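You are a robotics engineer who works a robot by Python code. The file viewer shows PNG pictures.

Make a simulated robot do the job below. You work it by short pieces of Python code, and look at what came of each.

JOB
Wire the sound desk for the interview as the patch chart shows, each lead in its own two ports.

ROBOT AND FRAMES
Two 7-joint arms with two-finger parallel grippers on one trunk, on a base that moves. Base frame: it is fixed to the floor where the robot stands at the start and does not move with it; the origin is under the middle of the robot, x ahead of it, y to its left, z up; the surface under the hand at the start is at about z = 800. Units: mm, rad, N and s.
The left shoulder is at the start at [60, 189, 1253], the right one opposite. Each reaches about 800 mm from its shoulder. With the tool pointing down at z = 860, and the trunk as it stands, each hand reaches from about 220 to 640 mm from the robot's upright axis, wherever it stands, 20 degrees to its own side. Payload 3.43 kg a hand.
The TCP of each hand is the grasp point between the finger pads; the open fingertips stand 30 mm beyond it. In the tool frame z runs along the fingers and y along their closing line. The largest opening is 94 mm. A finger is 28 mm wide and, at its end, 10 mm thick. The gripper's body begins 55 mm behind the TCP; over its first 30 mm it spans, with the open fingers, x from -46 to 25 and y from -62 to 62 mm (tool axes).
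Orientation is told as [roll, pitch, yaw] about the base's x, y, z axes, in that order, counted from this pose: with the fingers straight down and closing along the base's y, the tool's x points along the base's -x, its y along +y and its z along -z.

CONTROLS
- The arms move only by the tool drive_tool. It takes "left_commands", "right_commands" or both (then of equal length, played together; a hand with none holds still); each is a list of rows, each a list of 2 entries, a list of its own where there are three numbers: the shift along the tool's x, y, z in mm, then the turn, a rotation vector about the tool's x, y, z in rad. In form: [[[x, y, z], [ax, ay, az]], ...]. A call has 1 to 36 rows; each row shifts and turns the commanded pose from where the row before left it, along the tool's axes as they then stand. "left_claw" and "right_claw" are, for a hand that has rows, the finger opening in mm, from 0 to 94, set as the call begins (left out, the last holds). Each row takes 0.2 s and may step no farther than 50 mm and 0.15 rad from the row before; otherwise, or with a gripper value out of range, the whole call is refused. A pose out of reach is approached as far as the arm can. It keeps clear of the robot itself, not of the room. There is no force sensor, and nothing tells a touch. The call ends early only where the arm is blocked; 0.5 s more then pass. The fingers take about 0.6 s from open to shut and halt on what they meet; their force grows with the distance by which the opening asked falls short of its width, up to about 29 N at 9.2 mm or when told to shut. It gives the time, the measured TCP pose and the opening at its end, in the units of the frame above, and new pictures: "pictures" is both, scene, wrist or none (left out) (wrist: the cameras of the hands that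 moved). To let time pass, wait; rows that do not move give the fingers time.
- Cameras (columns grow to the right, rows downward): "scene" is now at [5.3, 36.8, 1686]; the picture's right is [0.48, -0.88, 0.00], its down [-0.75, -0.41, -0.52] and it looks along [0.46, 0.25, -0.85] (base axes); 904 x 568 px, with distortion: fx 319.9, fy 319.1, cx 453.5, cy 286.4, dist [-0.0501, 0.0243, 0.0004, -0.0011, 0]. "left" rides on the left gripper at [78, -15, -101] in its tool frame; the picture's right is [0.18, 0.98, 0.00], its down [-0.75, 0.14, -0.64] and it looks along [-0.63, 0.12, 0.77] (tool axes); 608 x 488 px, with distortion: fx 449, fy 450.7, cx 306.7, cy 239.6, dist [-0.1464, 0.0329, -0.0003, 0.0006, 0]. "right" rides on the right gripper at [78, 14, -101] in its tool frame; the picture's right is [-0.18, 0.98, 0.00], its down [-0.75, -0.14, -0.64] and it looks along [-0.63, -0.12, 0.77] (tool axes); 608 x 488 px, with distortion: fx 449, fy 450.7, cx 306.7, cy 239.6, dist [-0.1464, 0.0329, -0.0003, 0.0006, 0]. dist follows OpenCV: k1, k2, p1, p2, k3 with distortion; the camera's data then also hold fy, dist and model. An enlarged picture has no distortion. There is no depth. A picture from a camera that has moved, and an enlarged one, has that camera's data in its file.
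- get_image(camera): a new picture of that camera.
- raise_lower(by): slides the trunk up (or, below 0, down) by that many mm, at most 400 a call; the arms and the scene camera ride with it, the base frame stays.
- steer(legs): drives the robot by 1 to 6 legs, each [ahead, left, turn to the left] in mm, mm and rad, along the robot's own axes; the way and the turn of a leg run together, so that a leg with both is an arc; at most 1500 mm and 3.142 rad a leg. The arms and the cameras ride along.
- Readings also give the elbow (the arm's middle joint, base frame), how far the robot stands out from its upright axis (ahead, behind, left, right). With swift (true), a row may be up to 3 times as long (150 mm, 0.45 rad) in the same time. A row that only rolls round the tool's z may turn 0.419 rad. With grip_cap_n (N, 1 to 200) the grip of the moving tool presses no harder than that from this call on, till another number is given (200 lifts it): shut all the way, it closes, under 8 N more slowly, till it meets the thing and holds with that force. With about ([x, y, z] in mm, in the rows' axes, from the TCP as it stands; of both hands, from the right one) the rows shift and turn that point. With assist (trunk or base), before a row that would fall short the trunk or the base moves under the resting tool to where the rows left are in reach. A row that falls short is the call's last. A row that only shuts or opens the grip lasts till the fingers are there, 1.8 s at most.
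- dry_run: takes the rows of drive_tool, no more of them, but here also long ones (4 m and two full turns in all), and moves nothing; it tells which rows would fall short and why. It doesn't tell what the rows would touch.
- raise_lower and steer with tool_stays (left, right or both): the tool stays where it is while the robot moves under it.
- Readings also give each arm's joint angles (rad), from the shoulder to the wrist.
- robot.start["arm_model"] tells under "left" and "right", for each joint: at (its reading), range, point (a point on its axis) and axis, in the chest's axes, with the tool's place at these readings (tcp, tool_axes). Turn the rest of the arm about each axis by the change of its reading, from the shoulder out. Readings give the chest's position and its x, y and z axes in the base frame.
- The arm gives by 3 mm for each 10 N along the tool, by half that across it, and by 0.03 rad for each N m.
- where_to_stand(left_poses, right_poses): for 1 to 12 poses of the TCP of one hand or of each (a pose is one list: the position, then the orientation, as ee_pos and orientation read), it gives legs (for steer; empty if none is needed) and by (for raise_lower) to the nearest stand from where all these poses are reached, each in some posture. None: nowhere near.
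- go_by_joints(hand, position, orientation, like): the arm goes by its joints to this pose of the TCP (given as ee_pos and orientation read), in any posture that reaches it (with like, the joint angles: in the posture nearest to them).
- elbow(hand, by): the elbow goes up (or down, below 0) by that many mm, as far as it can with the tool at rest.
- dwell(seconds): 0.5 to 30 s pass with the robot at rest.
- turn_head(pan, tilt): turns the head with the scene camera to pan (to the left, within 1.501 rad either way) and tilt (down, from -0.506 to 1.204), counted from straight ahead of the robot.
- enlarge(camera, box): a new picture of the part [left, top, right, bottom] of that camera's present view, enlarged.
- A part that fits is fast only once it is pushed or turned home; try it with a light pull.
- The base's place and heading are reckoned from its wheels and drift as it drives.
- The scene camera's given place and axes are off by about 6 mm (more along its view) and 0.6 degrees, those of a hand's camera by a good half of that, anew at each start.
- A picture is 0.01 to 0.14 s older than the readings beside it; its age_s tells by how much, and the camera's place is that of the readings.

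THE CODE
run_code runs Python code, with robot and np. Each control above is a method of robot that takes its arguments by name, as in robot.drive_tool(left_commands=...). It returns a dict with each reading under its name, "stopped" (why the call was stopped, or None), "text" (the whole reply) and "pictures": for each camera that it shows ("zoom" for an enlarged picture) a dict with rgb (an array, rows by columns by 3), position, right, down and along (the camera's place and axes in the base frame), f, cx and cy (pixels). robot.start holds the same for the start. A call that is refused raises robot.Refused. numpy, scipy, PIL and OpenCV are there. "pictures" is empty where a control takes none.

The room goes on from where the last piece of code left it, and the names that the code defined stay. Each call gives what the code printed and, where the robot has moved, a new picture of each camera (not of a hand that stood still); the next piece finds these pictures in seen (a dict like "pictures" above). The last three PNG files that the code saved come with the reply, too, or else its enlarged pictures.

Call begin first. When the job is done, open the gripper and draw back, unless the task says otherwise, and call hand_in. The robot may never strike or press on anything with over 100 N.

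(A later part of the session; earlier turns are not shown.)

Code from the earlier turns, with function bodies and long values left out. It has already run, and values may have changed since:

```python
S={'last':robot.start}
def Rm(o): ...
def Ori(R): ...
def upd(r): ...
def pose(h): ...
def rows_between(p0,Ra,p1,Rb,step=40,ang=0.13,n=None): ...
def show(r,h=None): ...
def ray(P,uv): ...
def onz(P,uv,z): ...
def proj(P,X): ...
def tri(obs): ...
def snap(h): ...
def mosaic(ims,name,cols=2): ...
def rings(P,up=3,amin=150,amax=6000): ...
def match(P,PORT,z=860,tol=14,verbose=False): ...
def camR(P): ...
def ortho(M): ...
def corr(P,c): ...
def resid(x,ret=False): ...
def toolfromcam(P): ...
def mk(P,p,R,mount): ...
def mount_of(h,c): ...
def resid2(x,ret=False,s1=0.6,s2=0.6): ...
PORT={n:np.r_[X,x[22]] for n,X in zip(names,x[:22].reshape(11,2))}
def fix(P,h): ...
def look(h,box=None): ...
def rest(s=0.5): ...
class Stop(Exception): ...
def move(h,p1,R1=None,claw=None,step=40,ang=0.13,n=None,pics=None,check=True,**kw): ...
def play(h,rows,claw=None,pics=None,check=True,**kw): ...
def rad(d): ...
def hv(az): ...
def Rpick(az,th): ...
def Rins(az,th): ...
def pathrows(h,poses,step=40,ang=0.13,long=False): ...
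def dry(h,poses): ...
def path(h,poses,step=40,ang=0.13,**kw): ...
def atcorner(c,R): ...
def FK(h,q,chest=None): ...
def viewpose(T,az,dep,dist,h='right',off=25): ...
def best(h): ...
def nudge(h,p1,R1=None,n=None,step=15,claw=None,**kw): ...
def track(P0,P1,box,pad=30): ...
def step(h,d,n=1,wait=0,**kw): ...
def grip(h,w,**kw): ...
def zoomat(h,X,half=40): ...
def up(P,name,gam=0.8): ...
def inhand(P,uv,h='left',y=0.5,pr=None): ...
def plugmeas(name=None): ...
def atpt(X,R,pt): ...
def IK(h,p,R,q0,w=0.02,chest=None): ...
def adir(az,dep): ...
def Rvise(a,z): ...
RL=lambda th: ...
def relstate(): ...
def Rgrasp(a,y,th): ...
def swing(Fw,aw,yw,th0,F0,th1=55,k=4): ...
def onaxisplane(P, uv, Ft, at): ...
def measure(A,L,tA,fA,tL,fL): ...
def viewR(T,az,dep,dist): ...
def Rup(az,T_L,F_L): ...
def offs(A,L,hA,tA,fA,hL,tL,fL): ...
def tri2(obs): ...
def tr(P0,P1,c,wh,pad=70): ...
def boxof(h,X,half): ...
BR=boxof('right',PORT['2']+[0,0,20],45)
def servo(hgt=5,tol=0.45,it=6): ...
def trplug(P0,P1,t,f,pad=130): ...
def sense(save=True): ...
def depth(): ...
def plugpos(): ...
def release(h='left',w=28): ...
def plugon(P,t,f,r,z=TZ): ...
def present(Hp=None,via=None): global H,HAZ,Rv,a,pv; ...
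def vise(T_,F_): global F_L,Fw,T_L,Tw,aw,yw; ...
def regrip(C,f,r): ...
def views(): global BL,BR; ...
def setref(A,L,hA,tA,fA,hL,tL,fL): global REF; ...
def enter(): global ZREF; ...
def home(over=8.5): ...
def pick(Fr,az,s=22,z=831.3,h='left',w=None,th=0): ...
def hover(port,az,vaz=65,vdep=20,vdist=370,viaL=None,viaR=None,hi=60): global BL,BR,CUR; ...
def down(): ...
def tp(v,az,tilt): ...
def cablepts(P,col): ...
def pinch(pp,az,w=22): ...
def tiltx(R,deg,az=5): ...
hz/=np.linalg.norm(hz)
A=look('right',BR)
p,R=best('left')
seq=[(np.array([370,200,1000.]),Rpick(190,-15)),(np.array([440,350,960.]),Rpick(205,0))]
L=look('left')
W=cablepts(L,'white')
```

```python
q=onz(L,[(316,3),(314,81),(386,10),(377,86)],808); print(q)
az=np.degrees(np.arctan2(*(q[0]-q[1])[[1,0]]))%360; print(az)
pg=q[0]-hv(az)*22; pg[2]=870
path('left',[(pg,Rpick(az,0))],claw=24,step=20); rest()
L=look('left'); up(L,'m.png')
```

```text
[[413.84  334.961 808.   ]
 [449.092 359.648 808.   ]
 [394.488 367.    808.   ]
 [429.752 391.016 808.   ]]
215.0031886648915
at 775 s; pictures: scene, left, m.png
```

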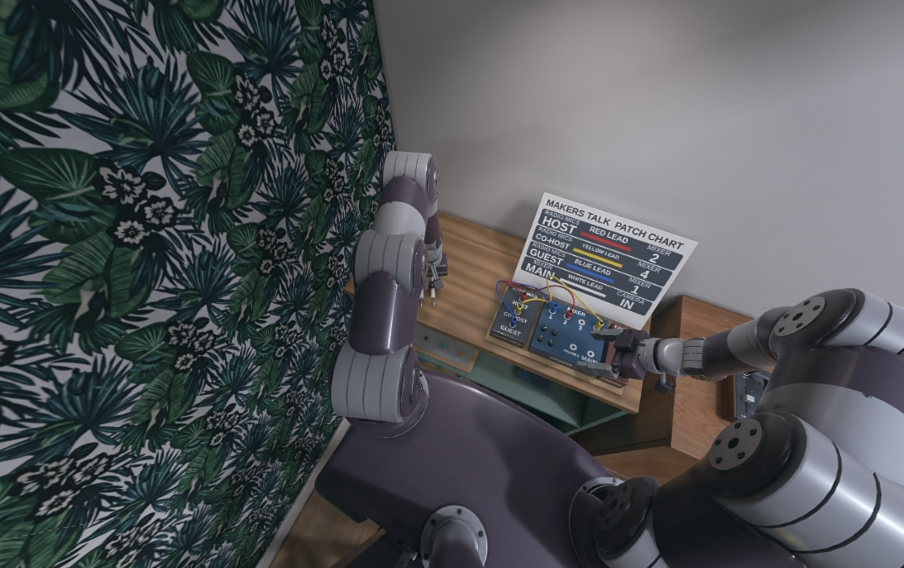

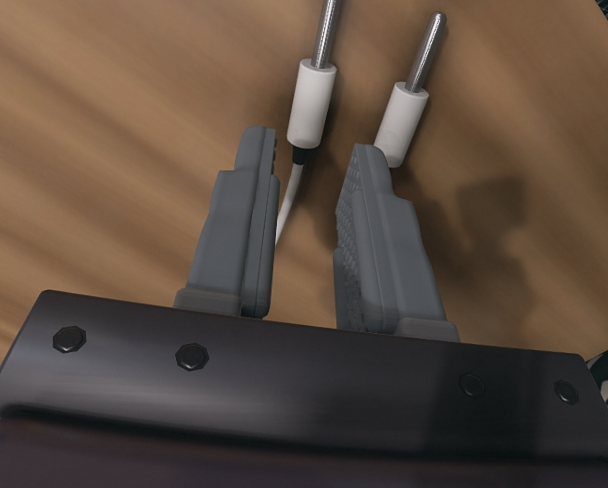

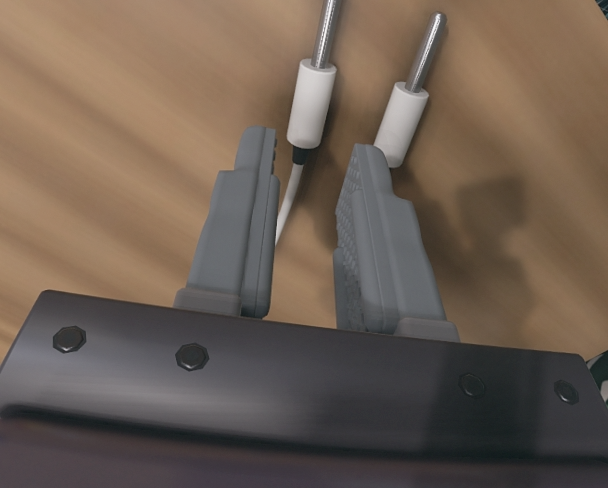

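```python
Fr,azr=plugon(L,(335,-14),(319,66),(299,163))
pick(Fr,azr,s=22)
```

```text
T [391.313 319.639 805.   ] F [414.128 335.736 808.   ] R [447.842 359.325 810.   ] az 215.1 len 28.1 41.2
at [432.53  346.9   830.856] err [ 0.523 -1.434  0.453]
left width 13.0 None
width 12.9
at 781 s; pictures: scene, left, k.png
```

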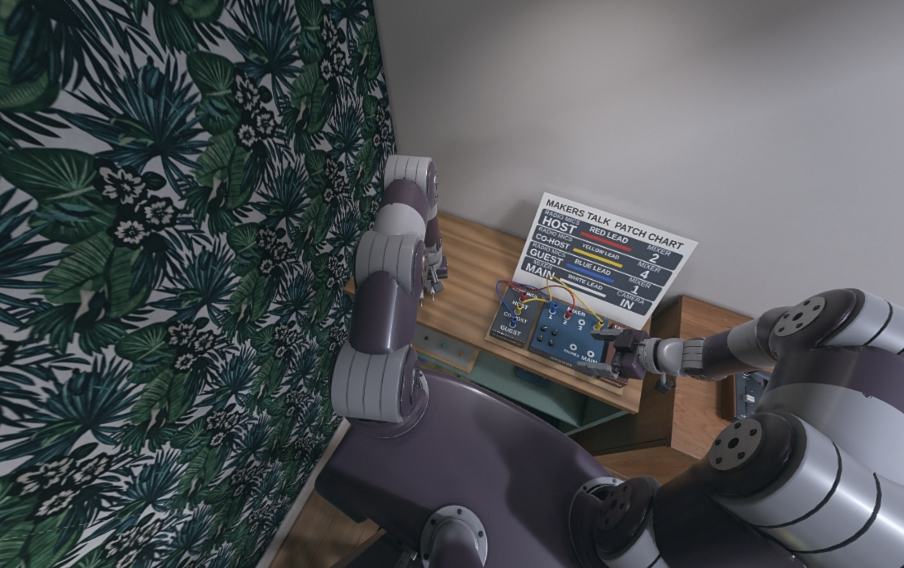

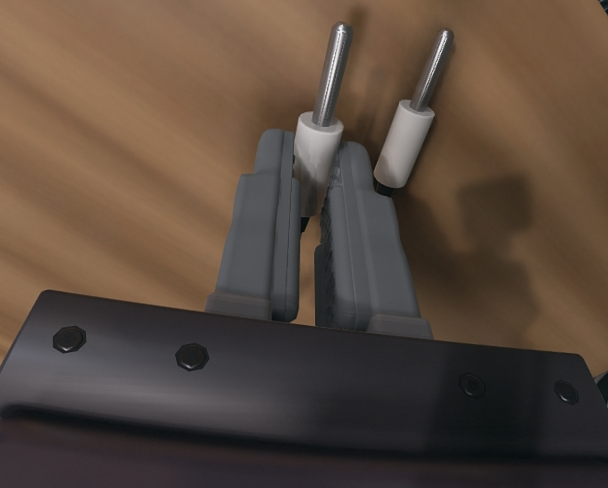

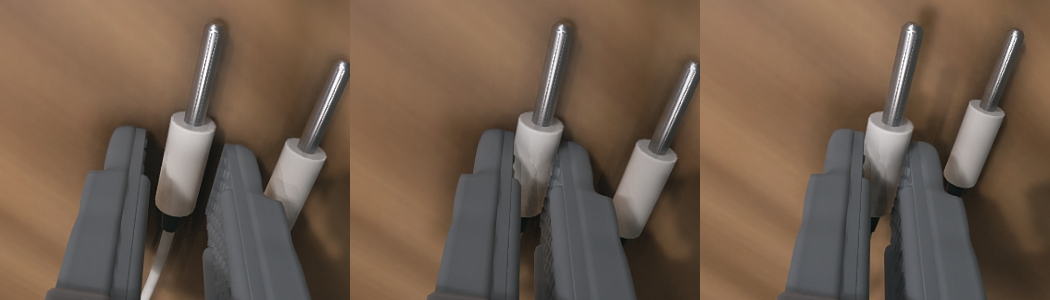

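```python
p,R=best('left')
path('left',[(np.array([445,320,940.]),Rpick(205,0)),(np.array([445,230,1020.]),Rpick(188,0))],step=15,ang=0.07); rest()
Z=look('scene',[340,200,560,380]); up(Z,'m.png',0.7); show(S['last'])
```

```text
left [443.5, 230.9, 1020.2] [0.004, -0.001, 0.14] w 13.0 q [0.108, 0.744, 0.063, 1.934, -0.007, 0.401, 0.038]
right [392.2, -131.7, 999.5] [0.006, -0.719, 1.512] w 80.5 q [0.236, 0.49, 0.803, 1.618, -1.991, -0.787, 0.325]
t 785.3 stopped None chest [2.0, -0.5, 1258.2]
at 785 s; pictures: scene, left, m.png
```

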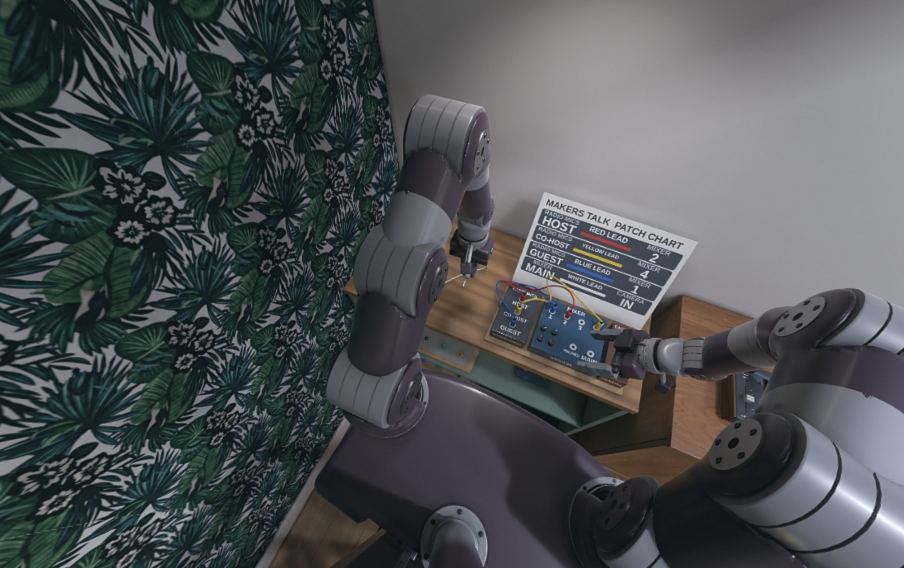

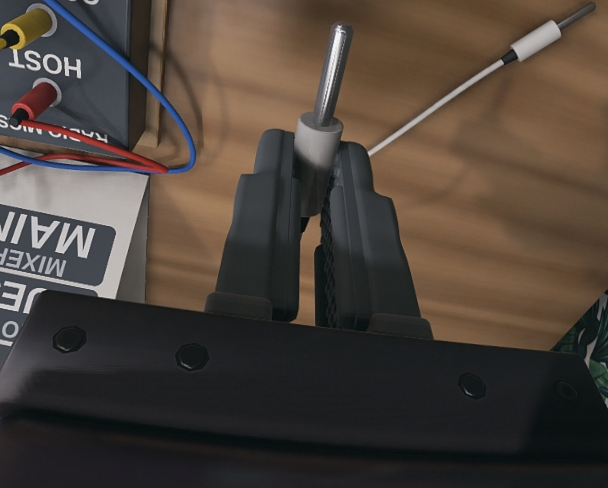

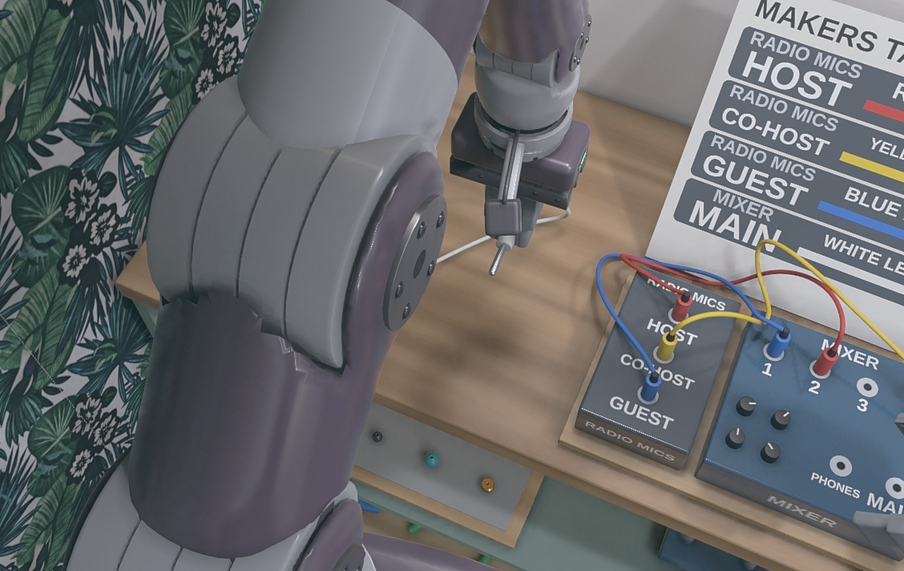

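```python
L=look('left'); print(onz(L,[(592,7),(556,28),(503,61)],807))
A,L=present(Hp=(412,155,1035),via=[])
```

```text
[[359.179 410.    807.   ]
 [381.477 394.238 807.   ]
 [416.35  371.183 807.   ]]
left [405.5, 152.7, 1068.0] [0.0, -1.013, -0.096] w 12.9 q [-0.112, 0.347, 0.579, 2.456, 0.014, -1.257, 0.003]
right [391.1, 32.6, 1019.7] [1.565, -1.049, -0.085] w 44.6 q [-0.056, 0.906, 0.67, 1.592, -1.424, -1.573, 0.494]
t 794.3 stopped None chest [1.5, 0.5, 1230.1]
at 794 s; pictures: scene, right, left, m.png
```

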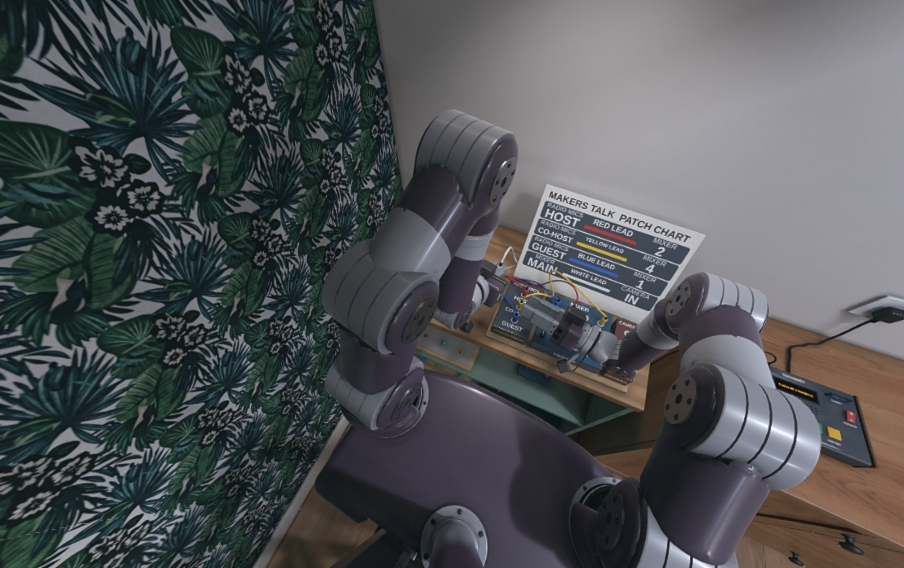

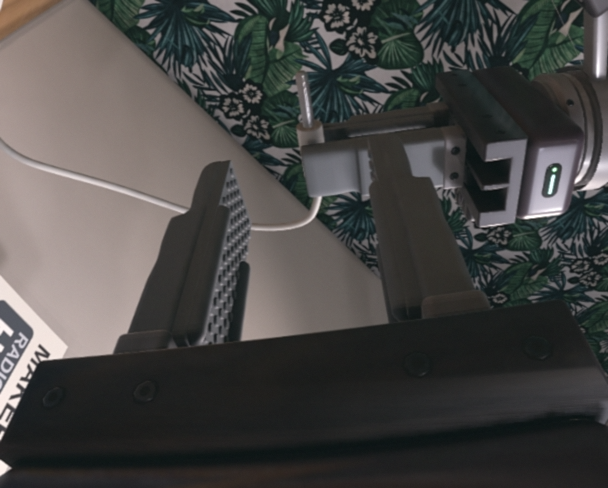

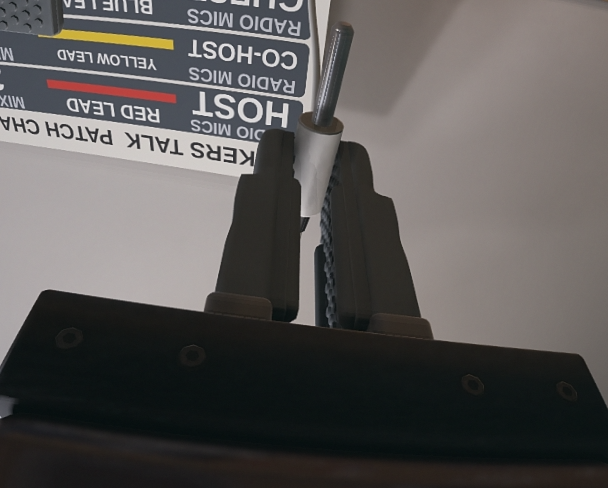

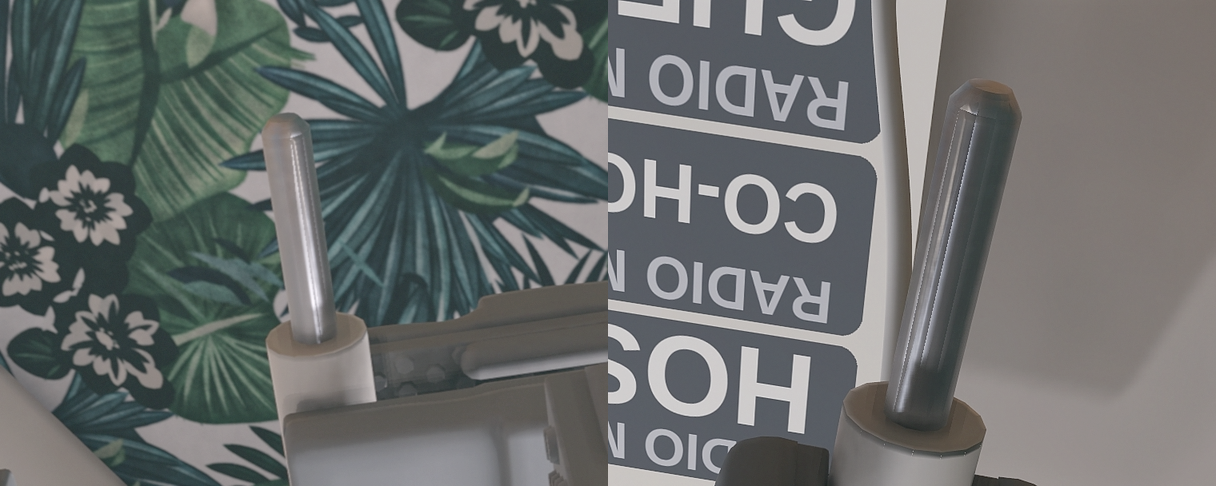

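```python
T_,F_=measure(A,L,(285,117),(315,334),(986-608,88),(915-608,417))
C=vise(T_,F_); up(C,'m.png')
```

```text
T [50.58   0.175 22.879] [0.2, 0.2] F [20.858  0.541 23.504] [0.3, 0.3] len 29.73 theta -1.2 side -0.7
pin in right hand [-0.173 -1.02  -1.326]
right width 4.9 None
left width 27.7 None
front in left [10.579  1.534 41.465]
at 806 s; pictures: scene, right, left, m.png
```

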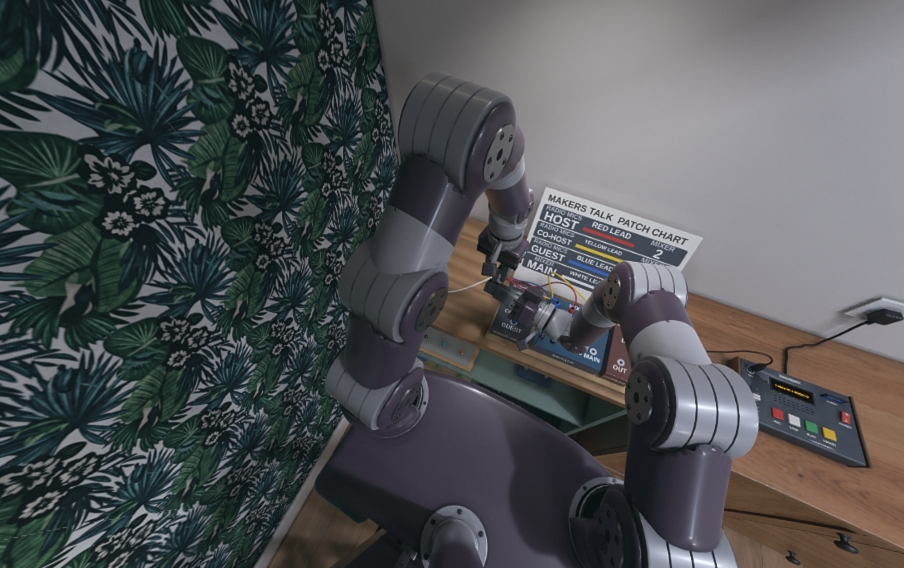

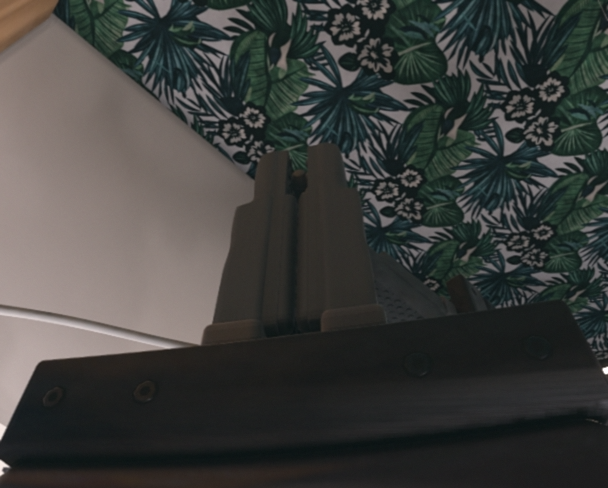

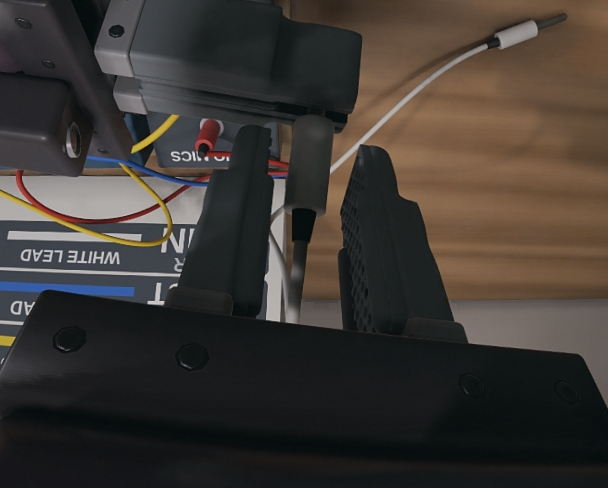

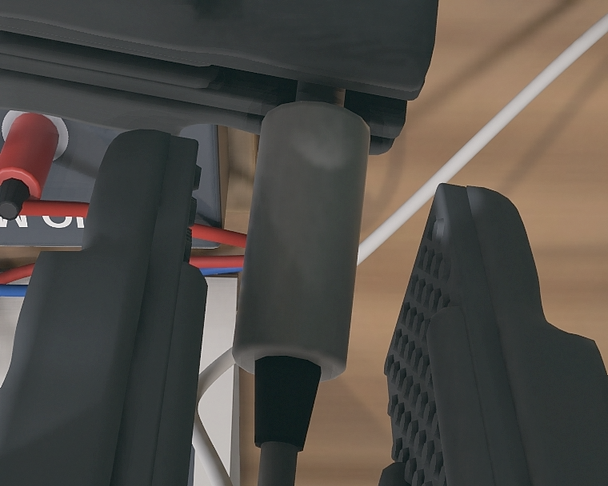

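```python
A,L=regrip(C,(315,124),(289,361))
```

```text
[[11.574  0.559 42.88 ]
 [-7.056  0.805 16.416]]
left width 12.6 None
right width 50.4 None
at 811 s; pictures: scene, right, left, m.png
```

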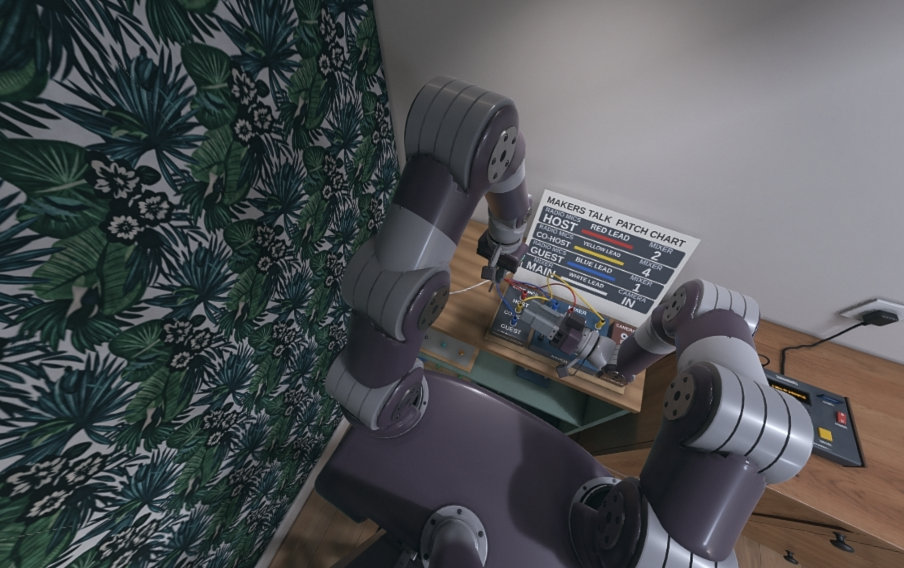

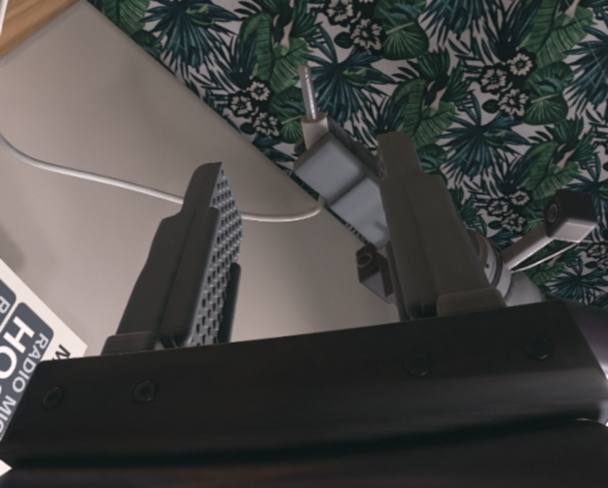

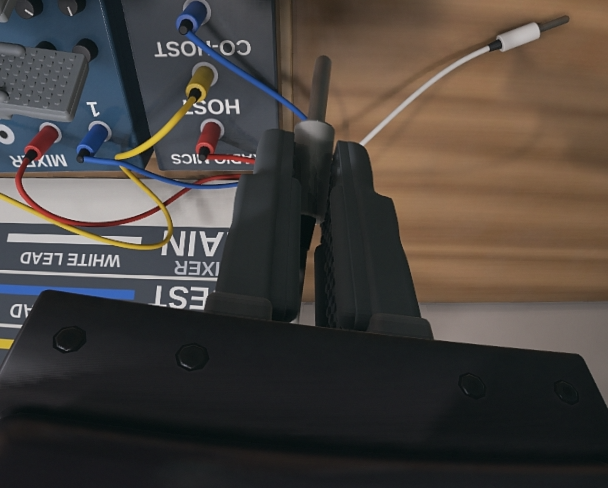

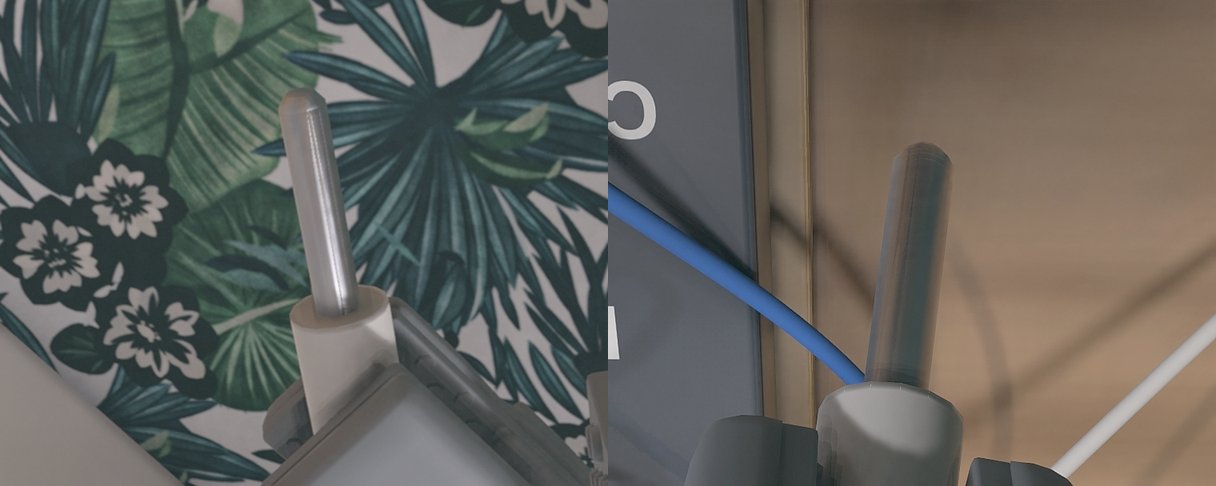

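```python
T_L,F_L=measure(A,L,(301,92),(340,306),(921-608,151),(890-608,417))
aT=T_L-F_L; TILT=90-np.degrees(np.arctan2(aT[2],aT[0])); print(TILT)
CUR='MAIN'; X=PORT[CUR]; vp=viewpose(X+[0,0,15],72,22,370); pr,Rr=best('right'); print(vp[0],pr)
print(dry('right',[(pr-[20,110,-10],Rr),vp]))
path('right',[(pr-[20,110,-10],Rr),vp],claw=80,step=30,ang=0.1); rest(); show(S['last'])
p,R=best('left'); print(p+R@T_L)
seq=[tp((375,110,1000),-12,10),tp((365,20,990),-22,10),tp((385,-80,970),-20,15),tp((420,-135,940),-8,25),tp(X+[0,0,40],-5,TILT),tp(X+[0,0,-38],-5,TILT)]
print(dry('left',seq))
```

```text
T [29.345  0.699 61.502] [0.6, 0.6] F [12.442  0.683 37.16 ] [0.5, 0.5] len 29.64 theta 55.2 side 0.0
34.775473192115726
[ 385.119 -350.847  993.877] [ 389.254   26.891 1021.004]
every row is in reach
left [422.2, 149.1, 1076.1] [-0.001, -0.034, -0.096] w 12.6 q [-0.105, 0.501, 0.089, 2.042, 0.003, 0.475, 0.005]
right [386.1, -350.7, 995.8] [0.003, -0.751, 1.37] w 80.7 q [0.787, 0.763, 0.52, 1.414, -2.431, -1.051, 0.426]
t 815.8 stopped None chest [2.1, -1.4, 1249.2]
[ 395.469  152.832 1013.237]
every row is in reach
at 816 s; pictures: scene, right
```

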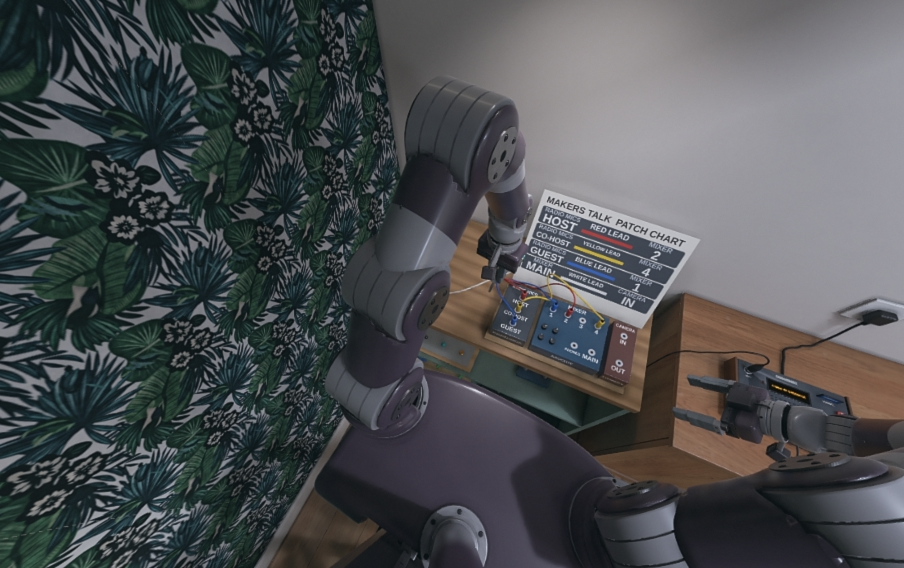

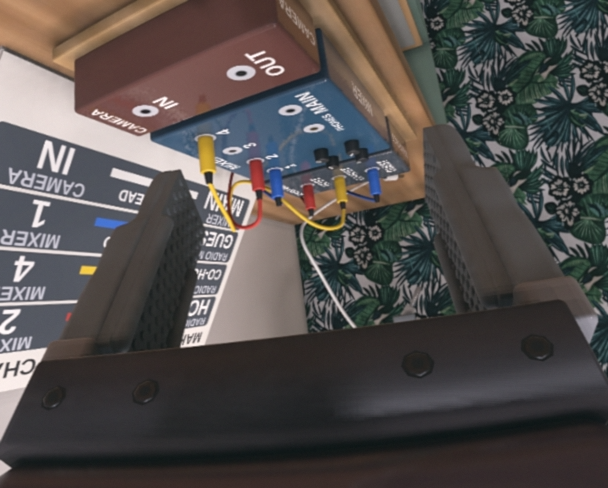

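```python
path('left',seq[:2],step=12,ang=0.05); rest(); show(S['last'])
Z=look('scene',[380,220,640,400]); up(Z,'m.png',0.7); up(look('right'),'n.png',0.7)
```

```text
left [381.4, 16.1, 1055.8] [0.001, -0.173, -0.388] w 12.5 q [-0.503, 0.466, 0.18, 2.117, -0.101, 0.202, 0.213]
right [386.1, -350.8, 995.8] [0.003, -0.751, 1.37] w 80.7 q [0.787, 0.761, 0.52, 1.414, -2.429, -1.051, 0.428]
t 820.1 stopped None chest [1.9, -1.9, 1249.2]
at 820 s; pictures: scene, left, m.png, n.png
```

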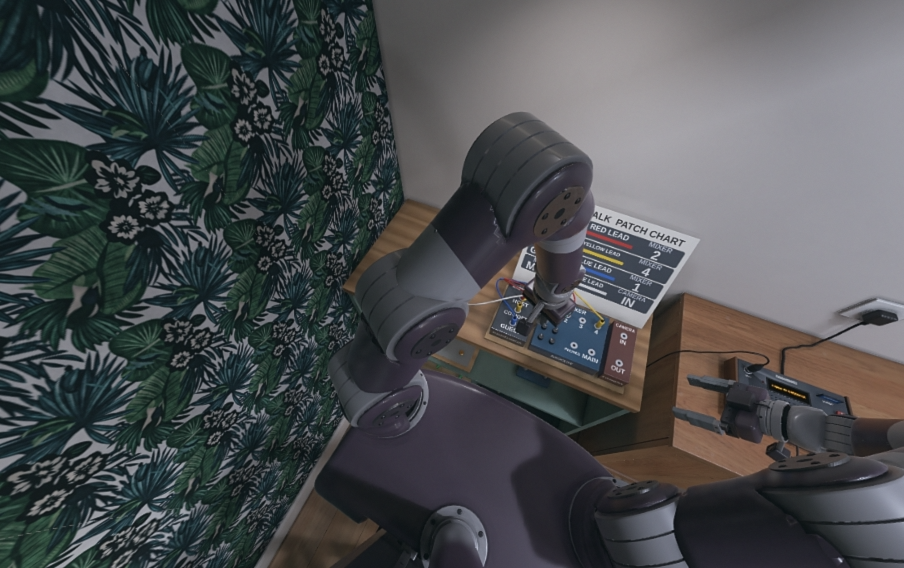

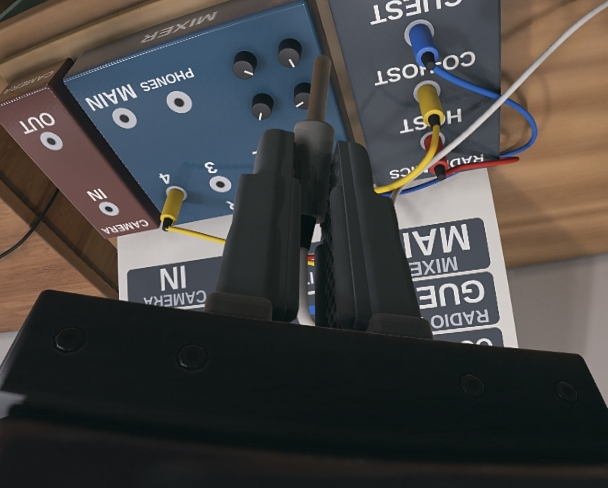

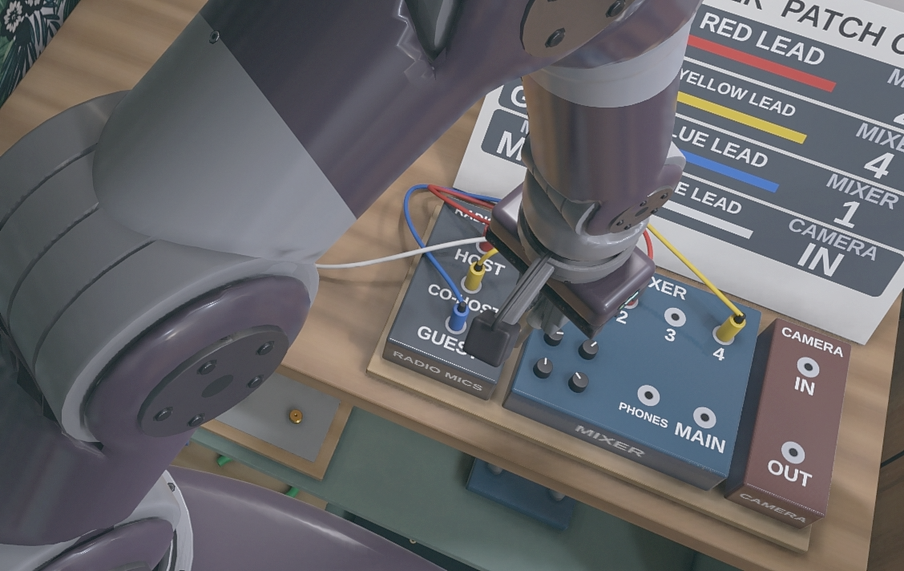

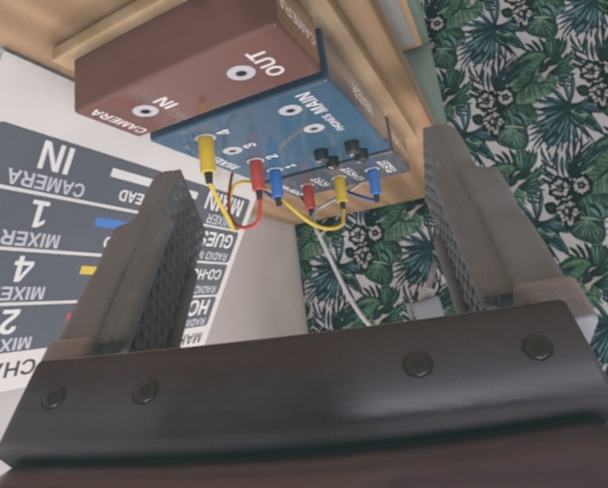

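```python
A=look('right',[270,150,440,330]); up(A,'n.png',0.7)
L=look('left'); Rr=look('right')
# intersect left-camera rays on the cable with the right camera's picture
for uv in [(400,195),(440,160),(500,100),(550,50),(605,2)]:
    pts=np.array([onz(L,[uv],z)[0] for z in (820,850,880,910,940,970,1000)])
    print(uv,[(tuple(p.round().astype(int).tolist()),tuple(q.round().astype(int).tolist())) for p,q in zip(pts,proj(A,pts))])
```

```text
(400, 195) [((611, 58, 820), (-29, 49)), ((581, 56, 850), (29, 93)), ((551, 54, 880), (90, 139)), ((521, 53, 910), (155, 188)), ((490, 51, 940), (223, 239)), ((460, 49, 970), (295, 293)), ((430, 47, 1000), (371, 350))]
(440, 160) [((571, 97, 820), (73, 51)), ((545, 91, 850), (122, 93)), ((518, 86, 880), (174, 138)), ((492, 81, 910), (229, 185)), ((465, 75, 940), (288, 235)), ((439, 70, 970), (350, 288)), ((413, 65, 1000), (416, 345))]
(500, 100) [((513, 146, 820), (204, 50)), ((492, 136, 850), (242, 91)), ((471, 126, 880), (284, 134)), ((450, 116, 910), (328, 180)), ((429, 106, 940), (375, 229)), ((408, 96, 970), (425, 281)), ((387, 86, 1000), (479, 338))]
(550, 50) [((472, 181, 820), (289, 50)), ((455, 168, 850), (322, 89)), ((438, 155, 880), (356, 131)), ((420, 141, 910), (393, 176)), ((403, 128, 940), (433, 225)), ((386, 115, 970), (475, 277)), ((369, 102, 1000), (521, 333))]
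(605, 2) [((438, 216, 820), (359, 52)), ((424, 199, 850), (386, 90)), ((410, 183, 880), (415, 131)), ((396, 167, 910), (446, 175)), ((382, 150, 940), (480, 222)), ((368, 134, 970), (516, 273)), ((354, 117, 1000), (556, 329))]
at 820 s; pictures: n.png
```

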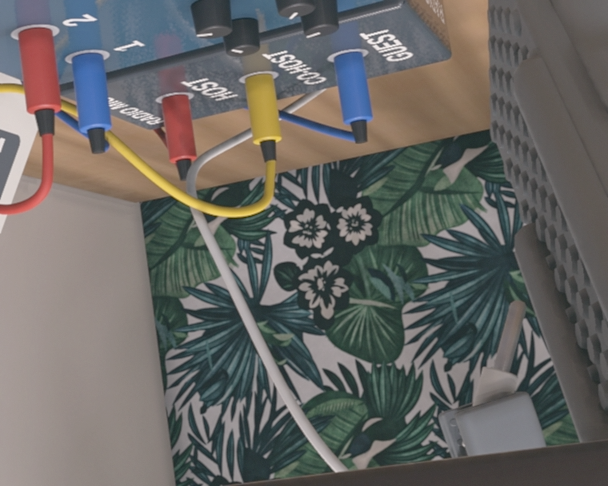

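```python
s1=[tp((365,70,1050),-18,10),tp((360,130,1060),0,10),tp((350,150,1050),30,12)]
print(dry('left',s1))
path('left',s1,step=12,ang=0.05); rest(); show(S['last'])
A=look('right',[270,150,440,330]); up(A,'n.png',0.7)
```

```text
every row is in reach
left [365.2, 157.2, 1114.9] [-0.002, -0.216, 0.522] w 12.5 q [-0.192, 0.145, 0.239, 2.283, -0.431, 0.337, 1.11]
right [386.1, -350.7, 995.8] [0.003, -0.751, 1.37] w 80.7 q [0.787, 0.763, 0.518, 1.412, -2.431, -1.052, 0.428]
t 826.1 stopped None chest [1.7, -1.4, 1249.2]
at 826 s; pictures: scene, left, n.png
```

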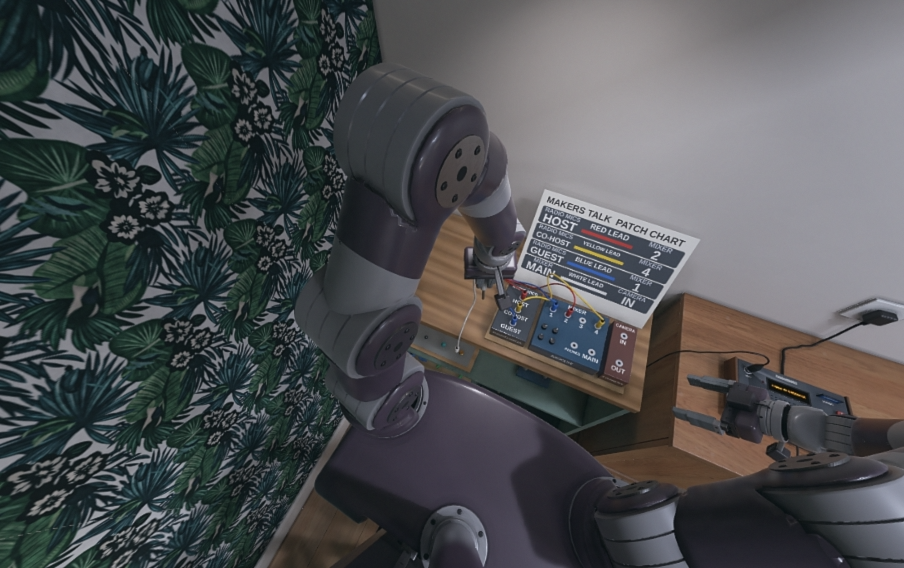

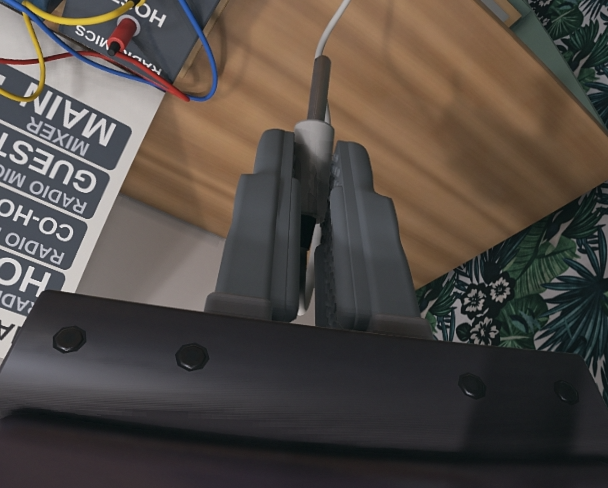

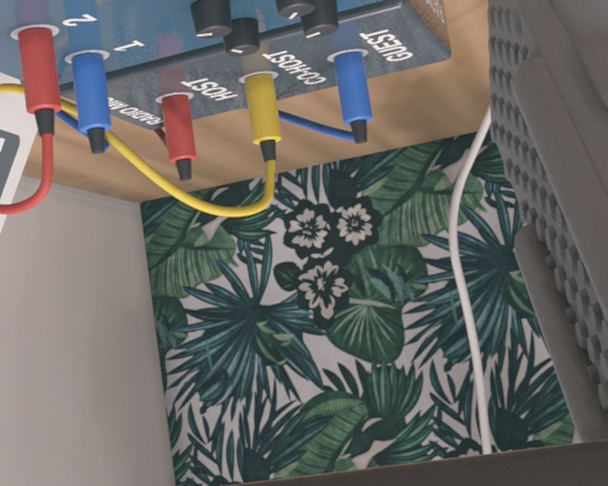

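```python
Z=look('scene',[400,240,560,380]); up(Z,'m.png',0.7)
A=look('right'); up(A,'n.png',0.7)
```

```text
at 830 s; pictures: m.png, n.png
```

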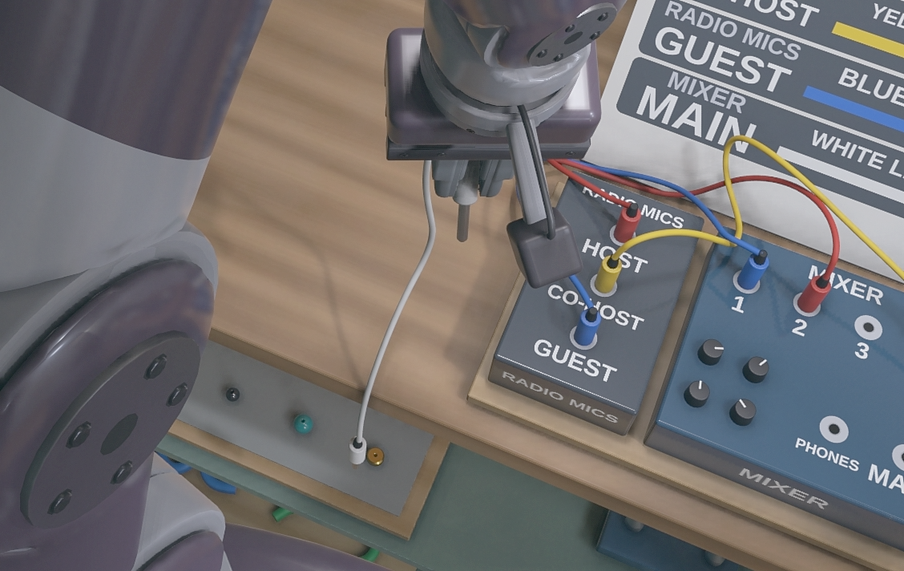

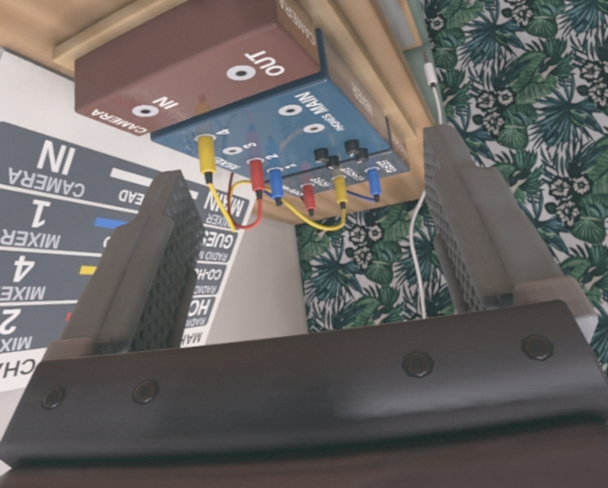

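```python
A=look('right',[390,20,490,140]); up(A,'n.png',0.7)
Rr=look('right')
print(tri([(Z,(358,451)),(Rr,(430,74))]))
L=look('left')
for uv in [(362,410),(385,335),(432,235),(427,170)]:
    pts=np.array([onz(Z,[uv],z)[0] for z in (760,790,820,850,880,910,940,970,1000,1030,1060)])
    print(uv,[(tuple(p.round().astype(int).tolist()),tuple(q.round().astype(int).tolist())) for p,q in zip(pts,proj(Rr,pts))])
```

```text
(array([328.7, 199. , 694. ]), [0.1, 0.1])
(362, 410) [((337, 201, 760), (433, 115)), ((326, 195, 790), (443, 131)), ((316, 190, 820), (454, 147)), ((305, 184, 850), (466, 164)), ((294, 179, 880), (477, 182)), ((283, 173, 910), (489, 201)), ((272, 168, 940), (502, 220)), ((262, 163, 970), (514, 240)), ((251, 157, 1000), (527, 261)), ((240, 152, 1030), (541, 282)), ((229, 146, 1060), (554, 304))]
(385, 335) [((401, 215, 760), (393, 127)), ((388, 209, 790), (404, 142)), ((375, 203, 820), (415, 158)), ((362, 197, 850), (426, 174)), ((350, 191, 880), (438, 191)), ((337, 185, 910), (451, 209)), ((324, 179, 940), (464, 227)), ((311, 173, 970), (477, 247)), ((298, 167, 1000), (490, 267)), ((285, 161, 1030), (504, 287)), ((272, 156, 1060), (519, 309))]
(432, 235) [((500, 223, 760), (335, 143)), ((484, 217, 790), (346, 157)), ((467, 211, 820), (358, 171)), ((451, 204, 850), (370, 187)), ((435, 198, 880), (382, 203)), ((419, 192, 910), (395, 220)), ((403, 186, 940), (408, 237)), ((387, 180, 970), (422, 256)), ((371, 173, 1000), (437, 275)), ((355, 167, 1030), (452, 295)), ((339, 161, 1060), (467, 315))]
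(427, 170) [((554, 255, 760), (310, 155)), ((536, 248, 790), (321, 168)), ((519, 241, 820), (332, 182)), ((501, 233, 850), (344, 196)), ((483, 226, 880), (356, 211)), ((465, 219, 910), (369, 227)), ((447, 212, 940), (382, 244)), ((429, 205, 970), (396, 261)), ((411, 197, 1000), (410, 279)), ((393, 190, 1030), (425, 298)), ((376, 183, 1060), (440, 318))]
at 833 s; pictures: n.png
```

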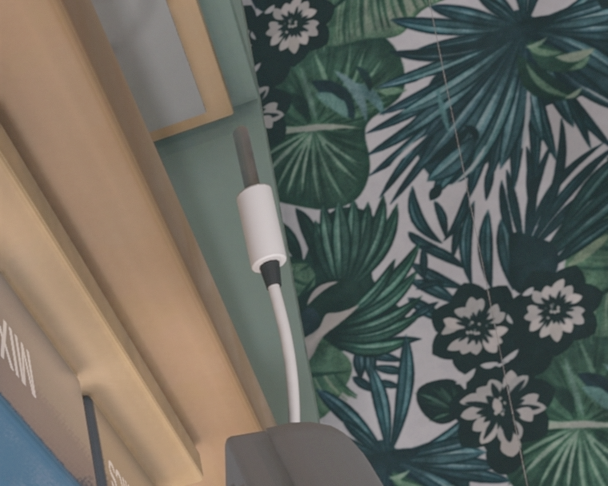

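```python
print([ (j['range']) for j in robot.start['arm_model']['left']['joints']] if 'joints' in robot.start['arm_model']['left'] else robot.start['arm_model']['left'].keys())
print(S['last']['text'][-900:])
for s in ([tp((330,160,1050),60,10),tp((305,170,1050),90,8)],
          [tp((330,160,1050),60,10),tp((305,170,1050),90,8),tp((305,170,1230),90,8)],
          [tp((330,160,1050),60,10),tp((305,170,1050),90,8),tp((305,170,1230),90,8),tp((440,270,1230),80,8),tp((440,200,1050),70,8)]):
    print(dry('left',s))
```

```text
dict_keys(['at', 'range', 'point', 'axis', 'slides', 'tcp', 'tool_axes'])
time_s: 826.1
left_ee_pos: [365.2, 157.2, 1114.9]
left_orientation: [-0.002, -0.216, 0.522]
left_width: 12.5
left_joint angles: [-0.192, 0.145, 0.239, 2.283, -0.431, 0.337, 1.11]
left_elbow: [171.4, 166.8, 1542.2]
right_ee_pos: [386.1, -350.7, 995.8]
right_orientation: [0.003, -0.751, 1.37]
right_width: 80.7
right_joint angles: [0.787, 0.763, 0.518, 1.412, -2.431, -1.052, 0.428]
right_elbow: [249.0, -380.6, 1375.9]
trunk travel left (down, up): [-821.0, 169.0]
robot x, y, heading: [-0.5, 2.1, 0.002]
stands out: [442.0, 230.0, 264.0, 542.0]
chest position: [1.7, -1.4, 1249.2]
chest axes: [[1.0, 0.0, -0.0013], [0.0, 1.0, 0.001], [0.0013, -0.001, 1.0]]
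head pan, tilt: [0.503, 1.018]
every row is in reach
left hand would fall short: row 3 (row 3: joint 6 at its end (1 is at the shoulder); short by 61.0 mm and 0.0 rad; the last pose is in reach with the trunk moved by 100.0 mm; with assist the robot looks for a place from which the rows are in reach)
left hand would fall short: row 3, 4, 5 (row 3: joint 6 at its end (1 is at the shoulder); short by 61.0 mm and 0.0 rad; another posture of the arm reaches the last pose; with assist the robot looks for a place from which the rows are in reach)
at 836 s; pictures: scene
```

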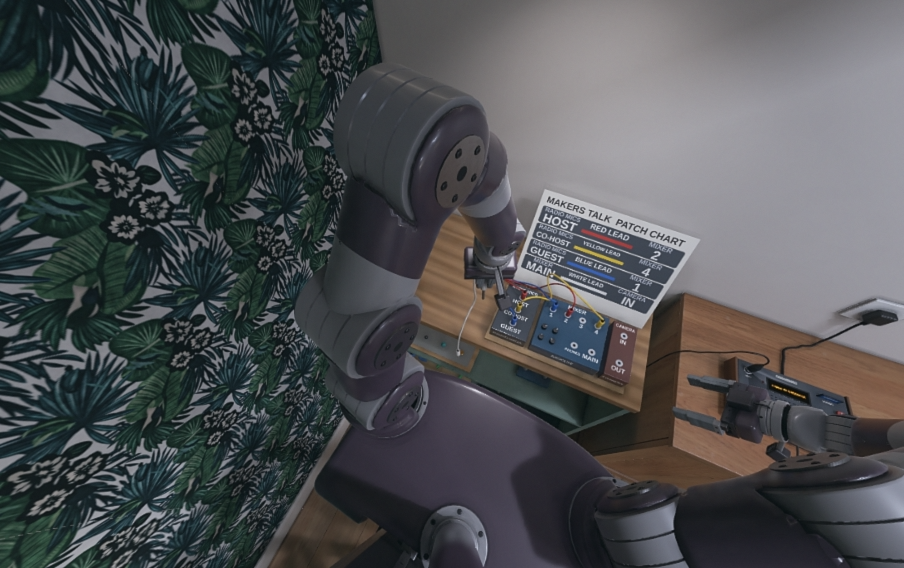

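```python
path('left',[tp((330,160,1060),60,10),tp((305,165,1075),88,8)],step=8,ang=0.04); rest(2.0); show(S['last'])
Z=look('scene',[400,240,560,400]); up(Z,'m.png',0.7)
A=look('right',[370,20,520,200]); up(A,'n.png',0.7)
```

```text
left [304.5, 184.0, 1140.3] [0.008, -0.137, 1.541] w 12.5 q [-0.126, -0.002, 0.248, 2.33, -0.241, 0.597, 1.868]
right [386.1, -350.7, 995.8] [0.003, -0.751, 1.37] w 80.7 q [0.787, 0.764, 0.518, 1.412, -2.431, -1.052, 0.428]
t 847.3 stopped None chest [1.7, -0.3, 1248.1]
at 848 s; pictures: scene, left, m.png, n.png
```

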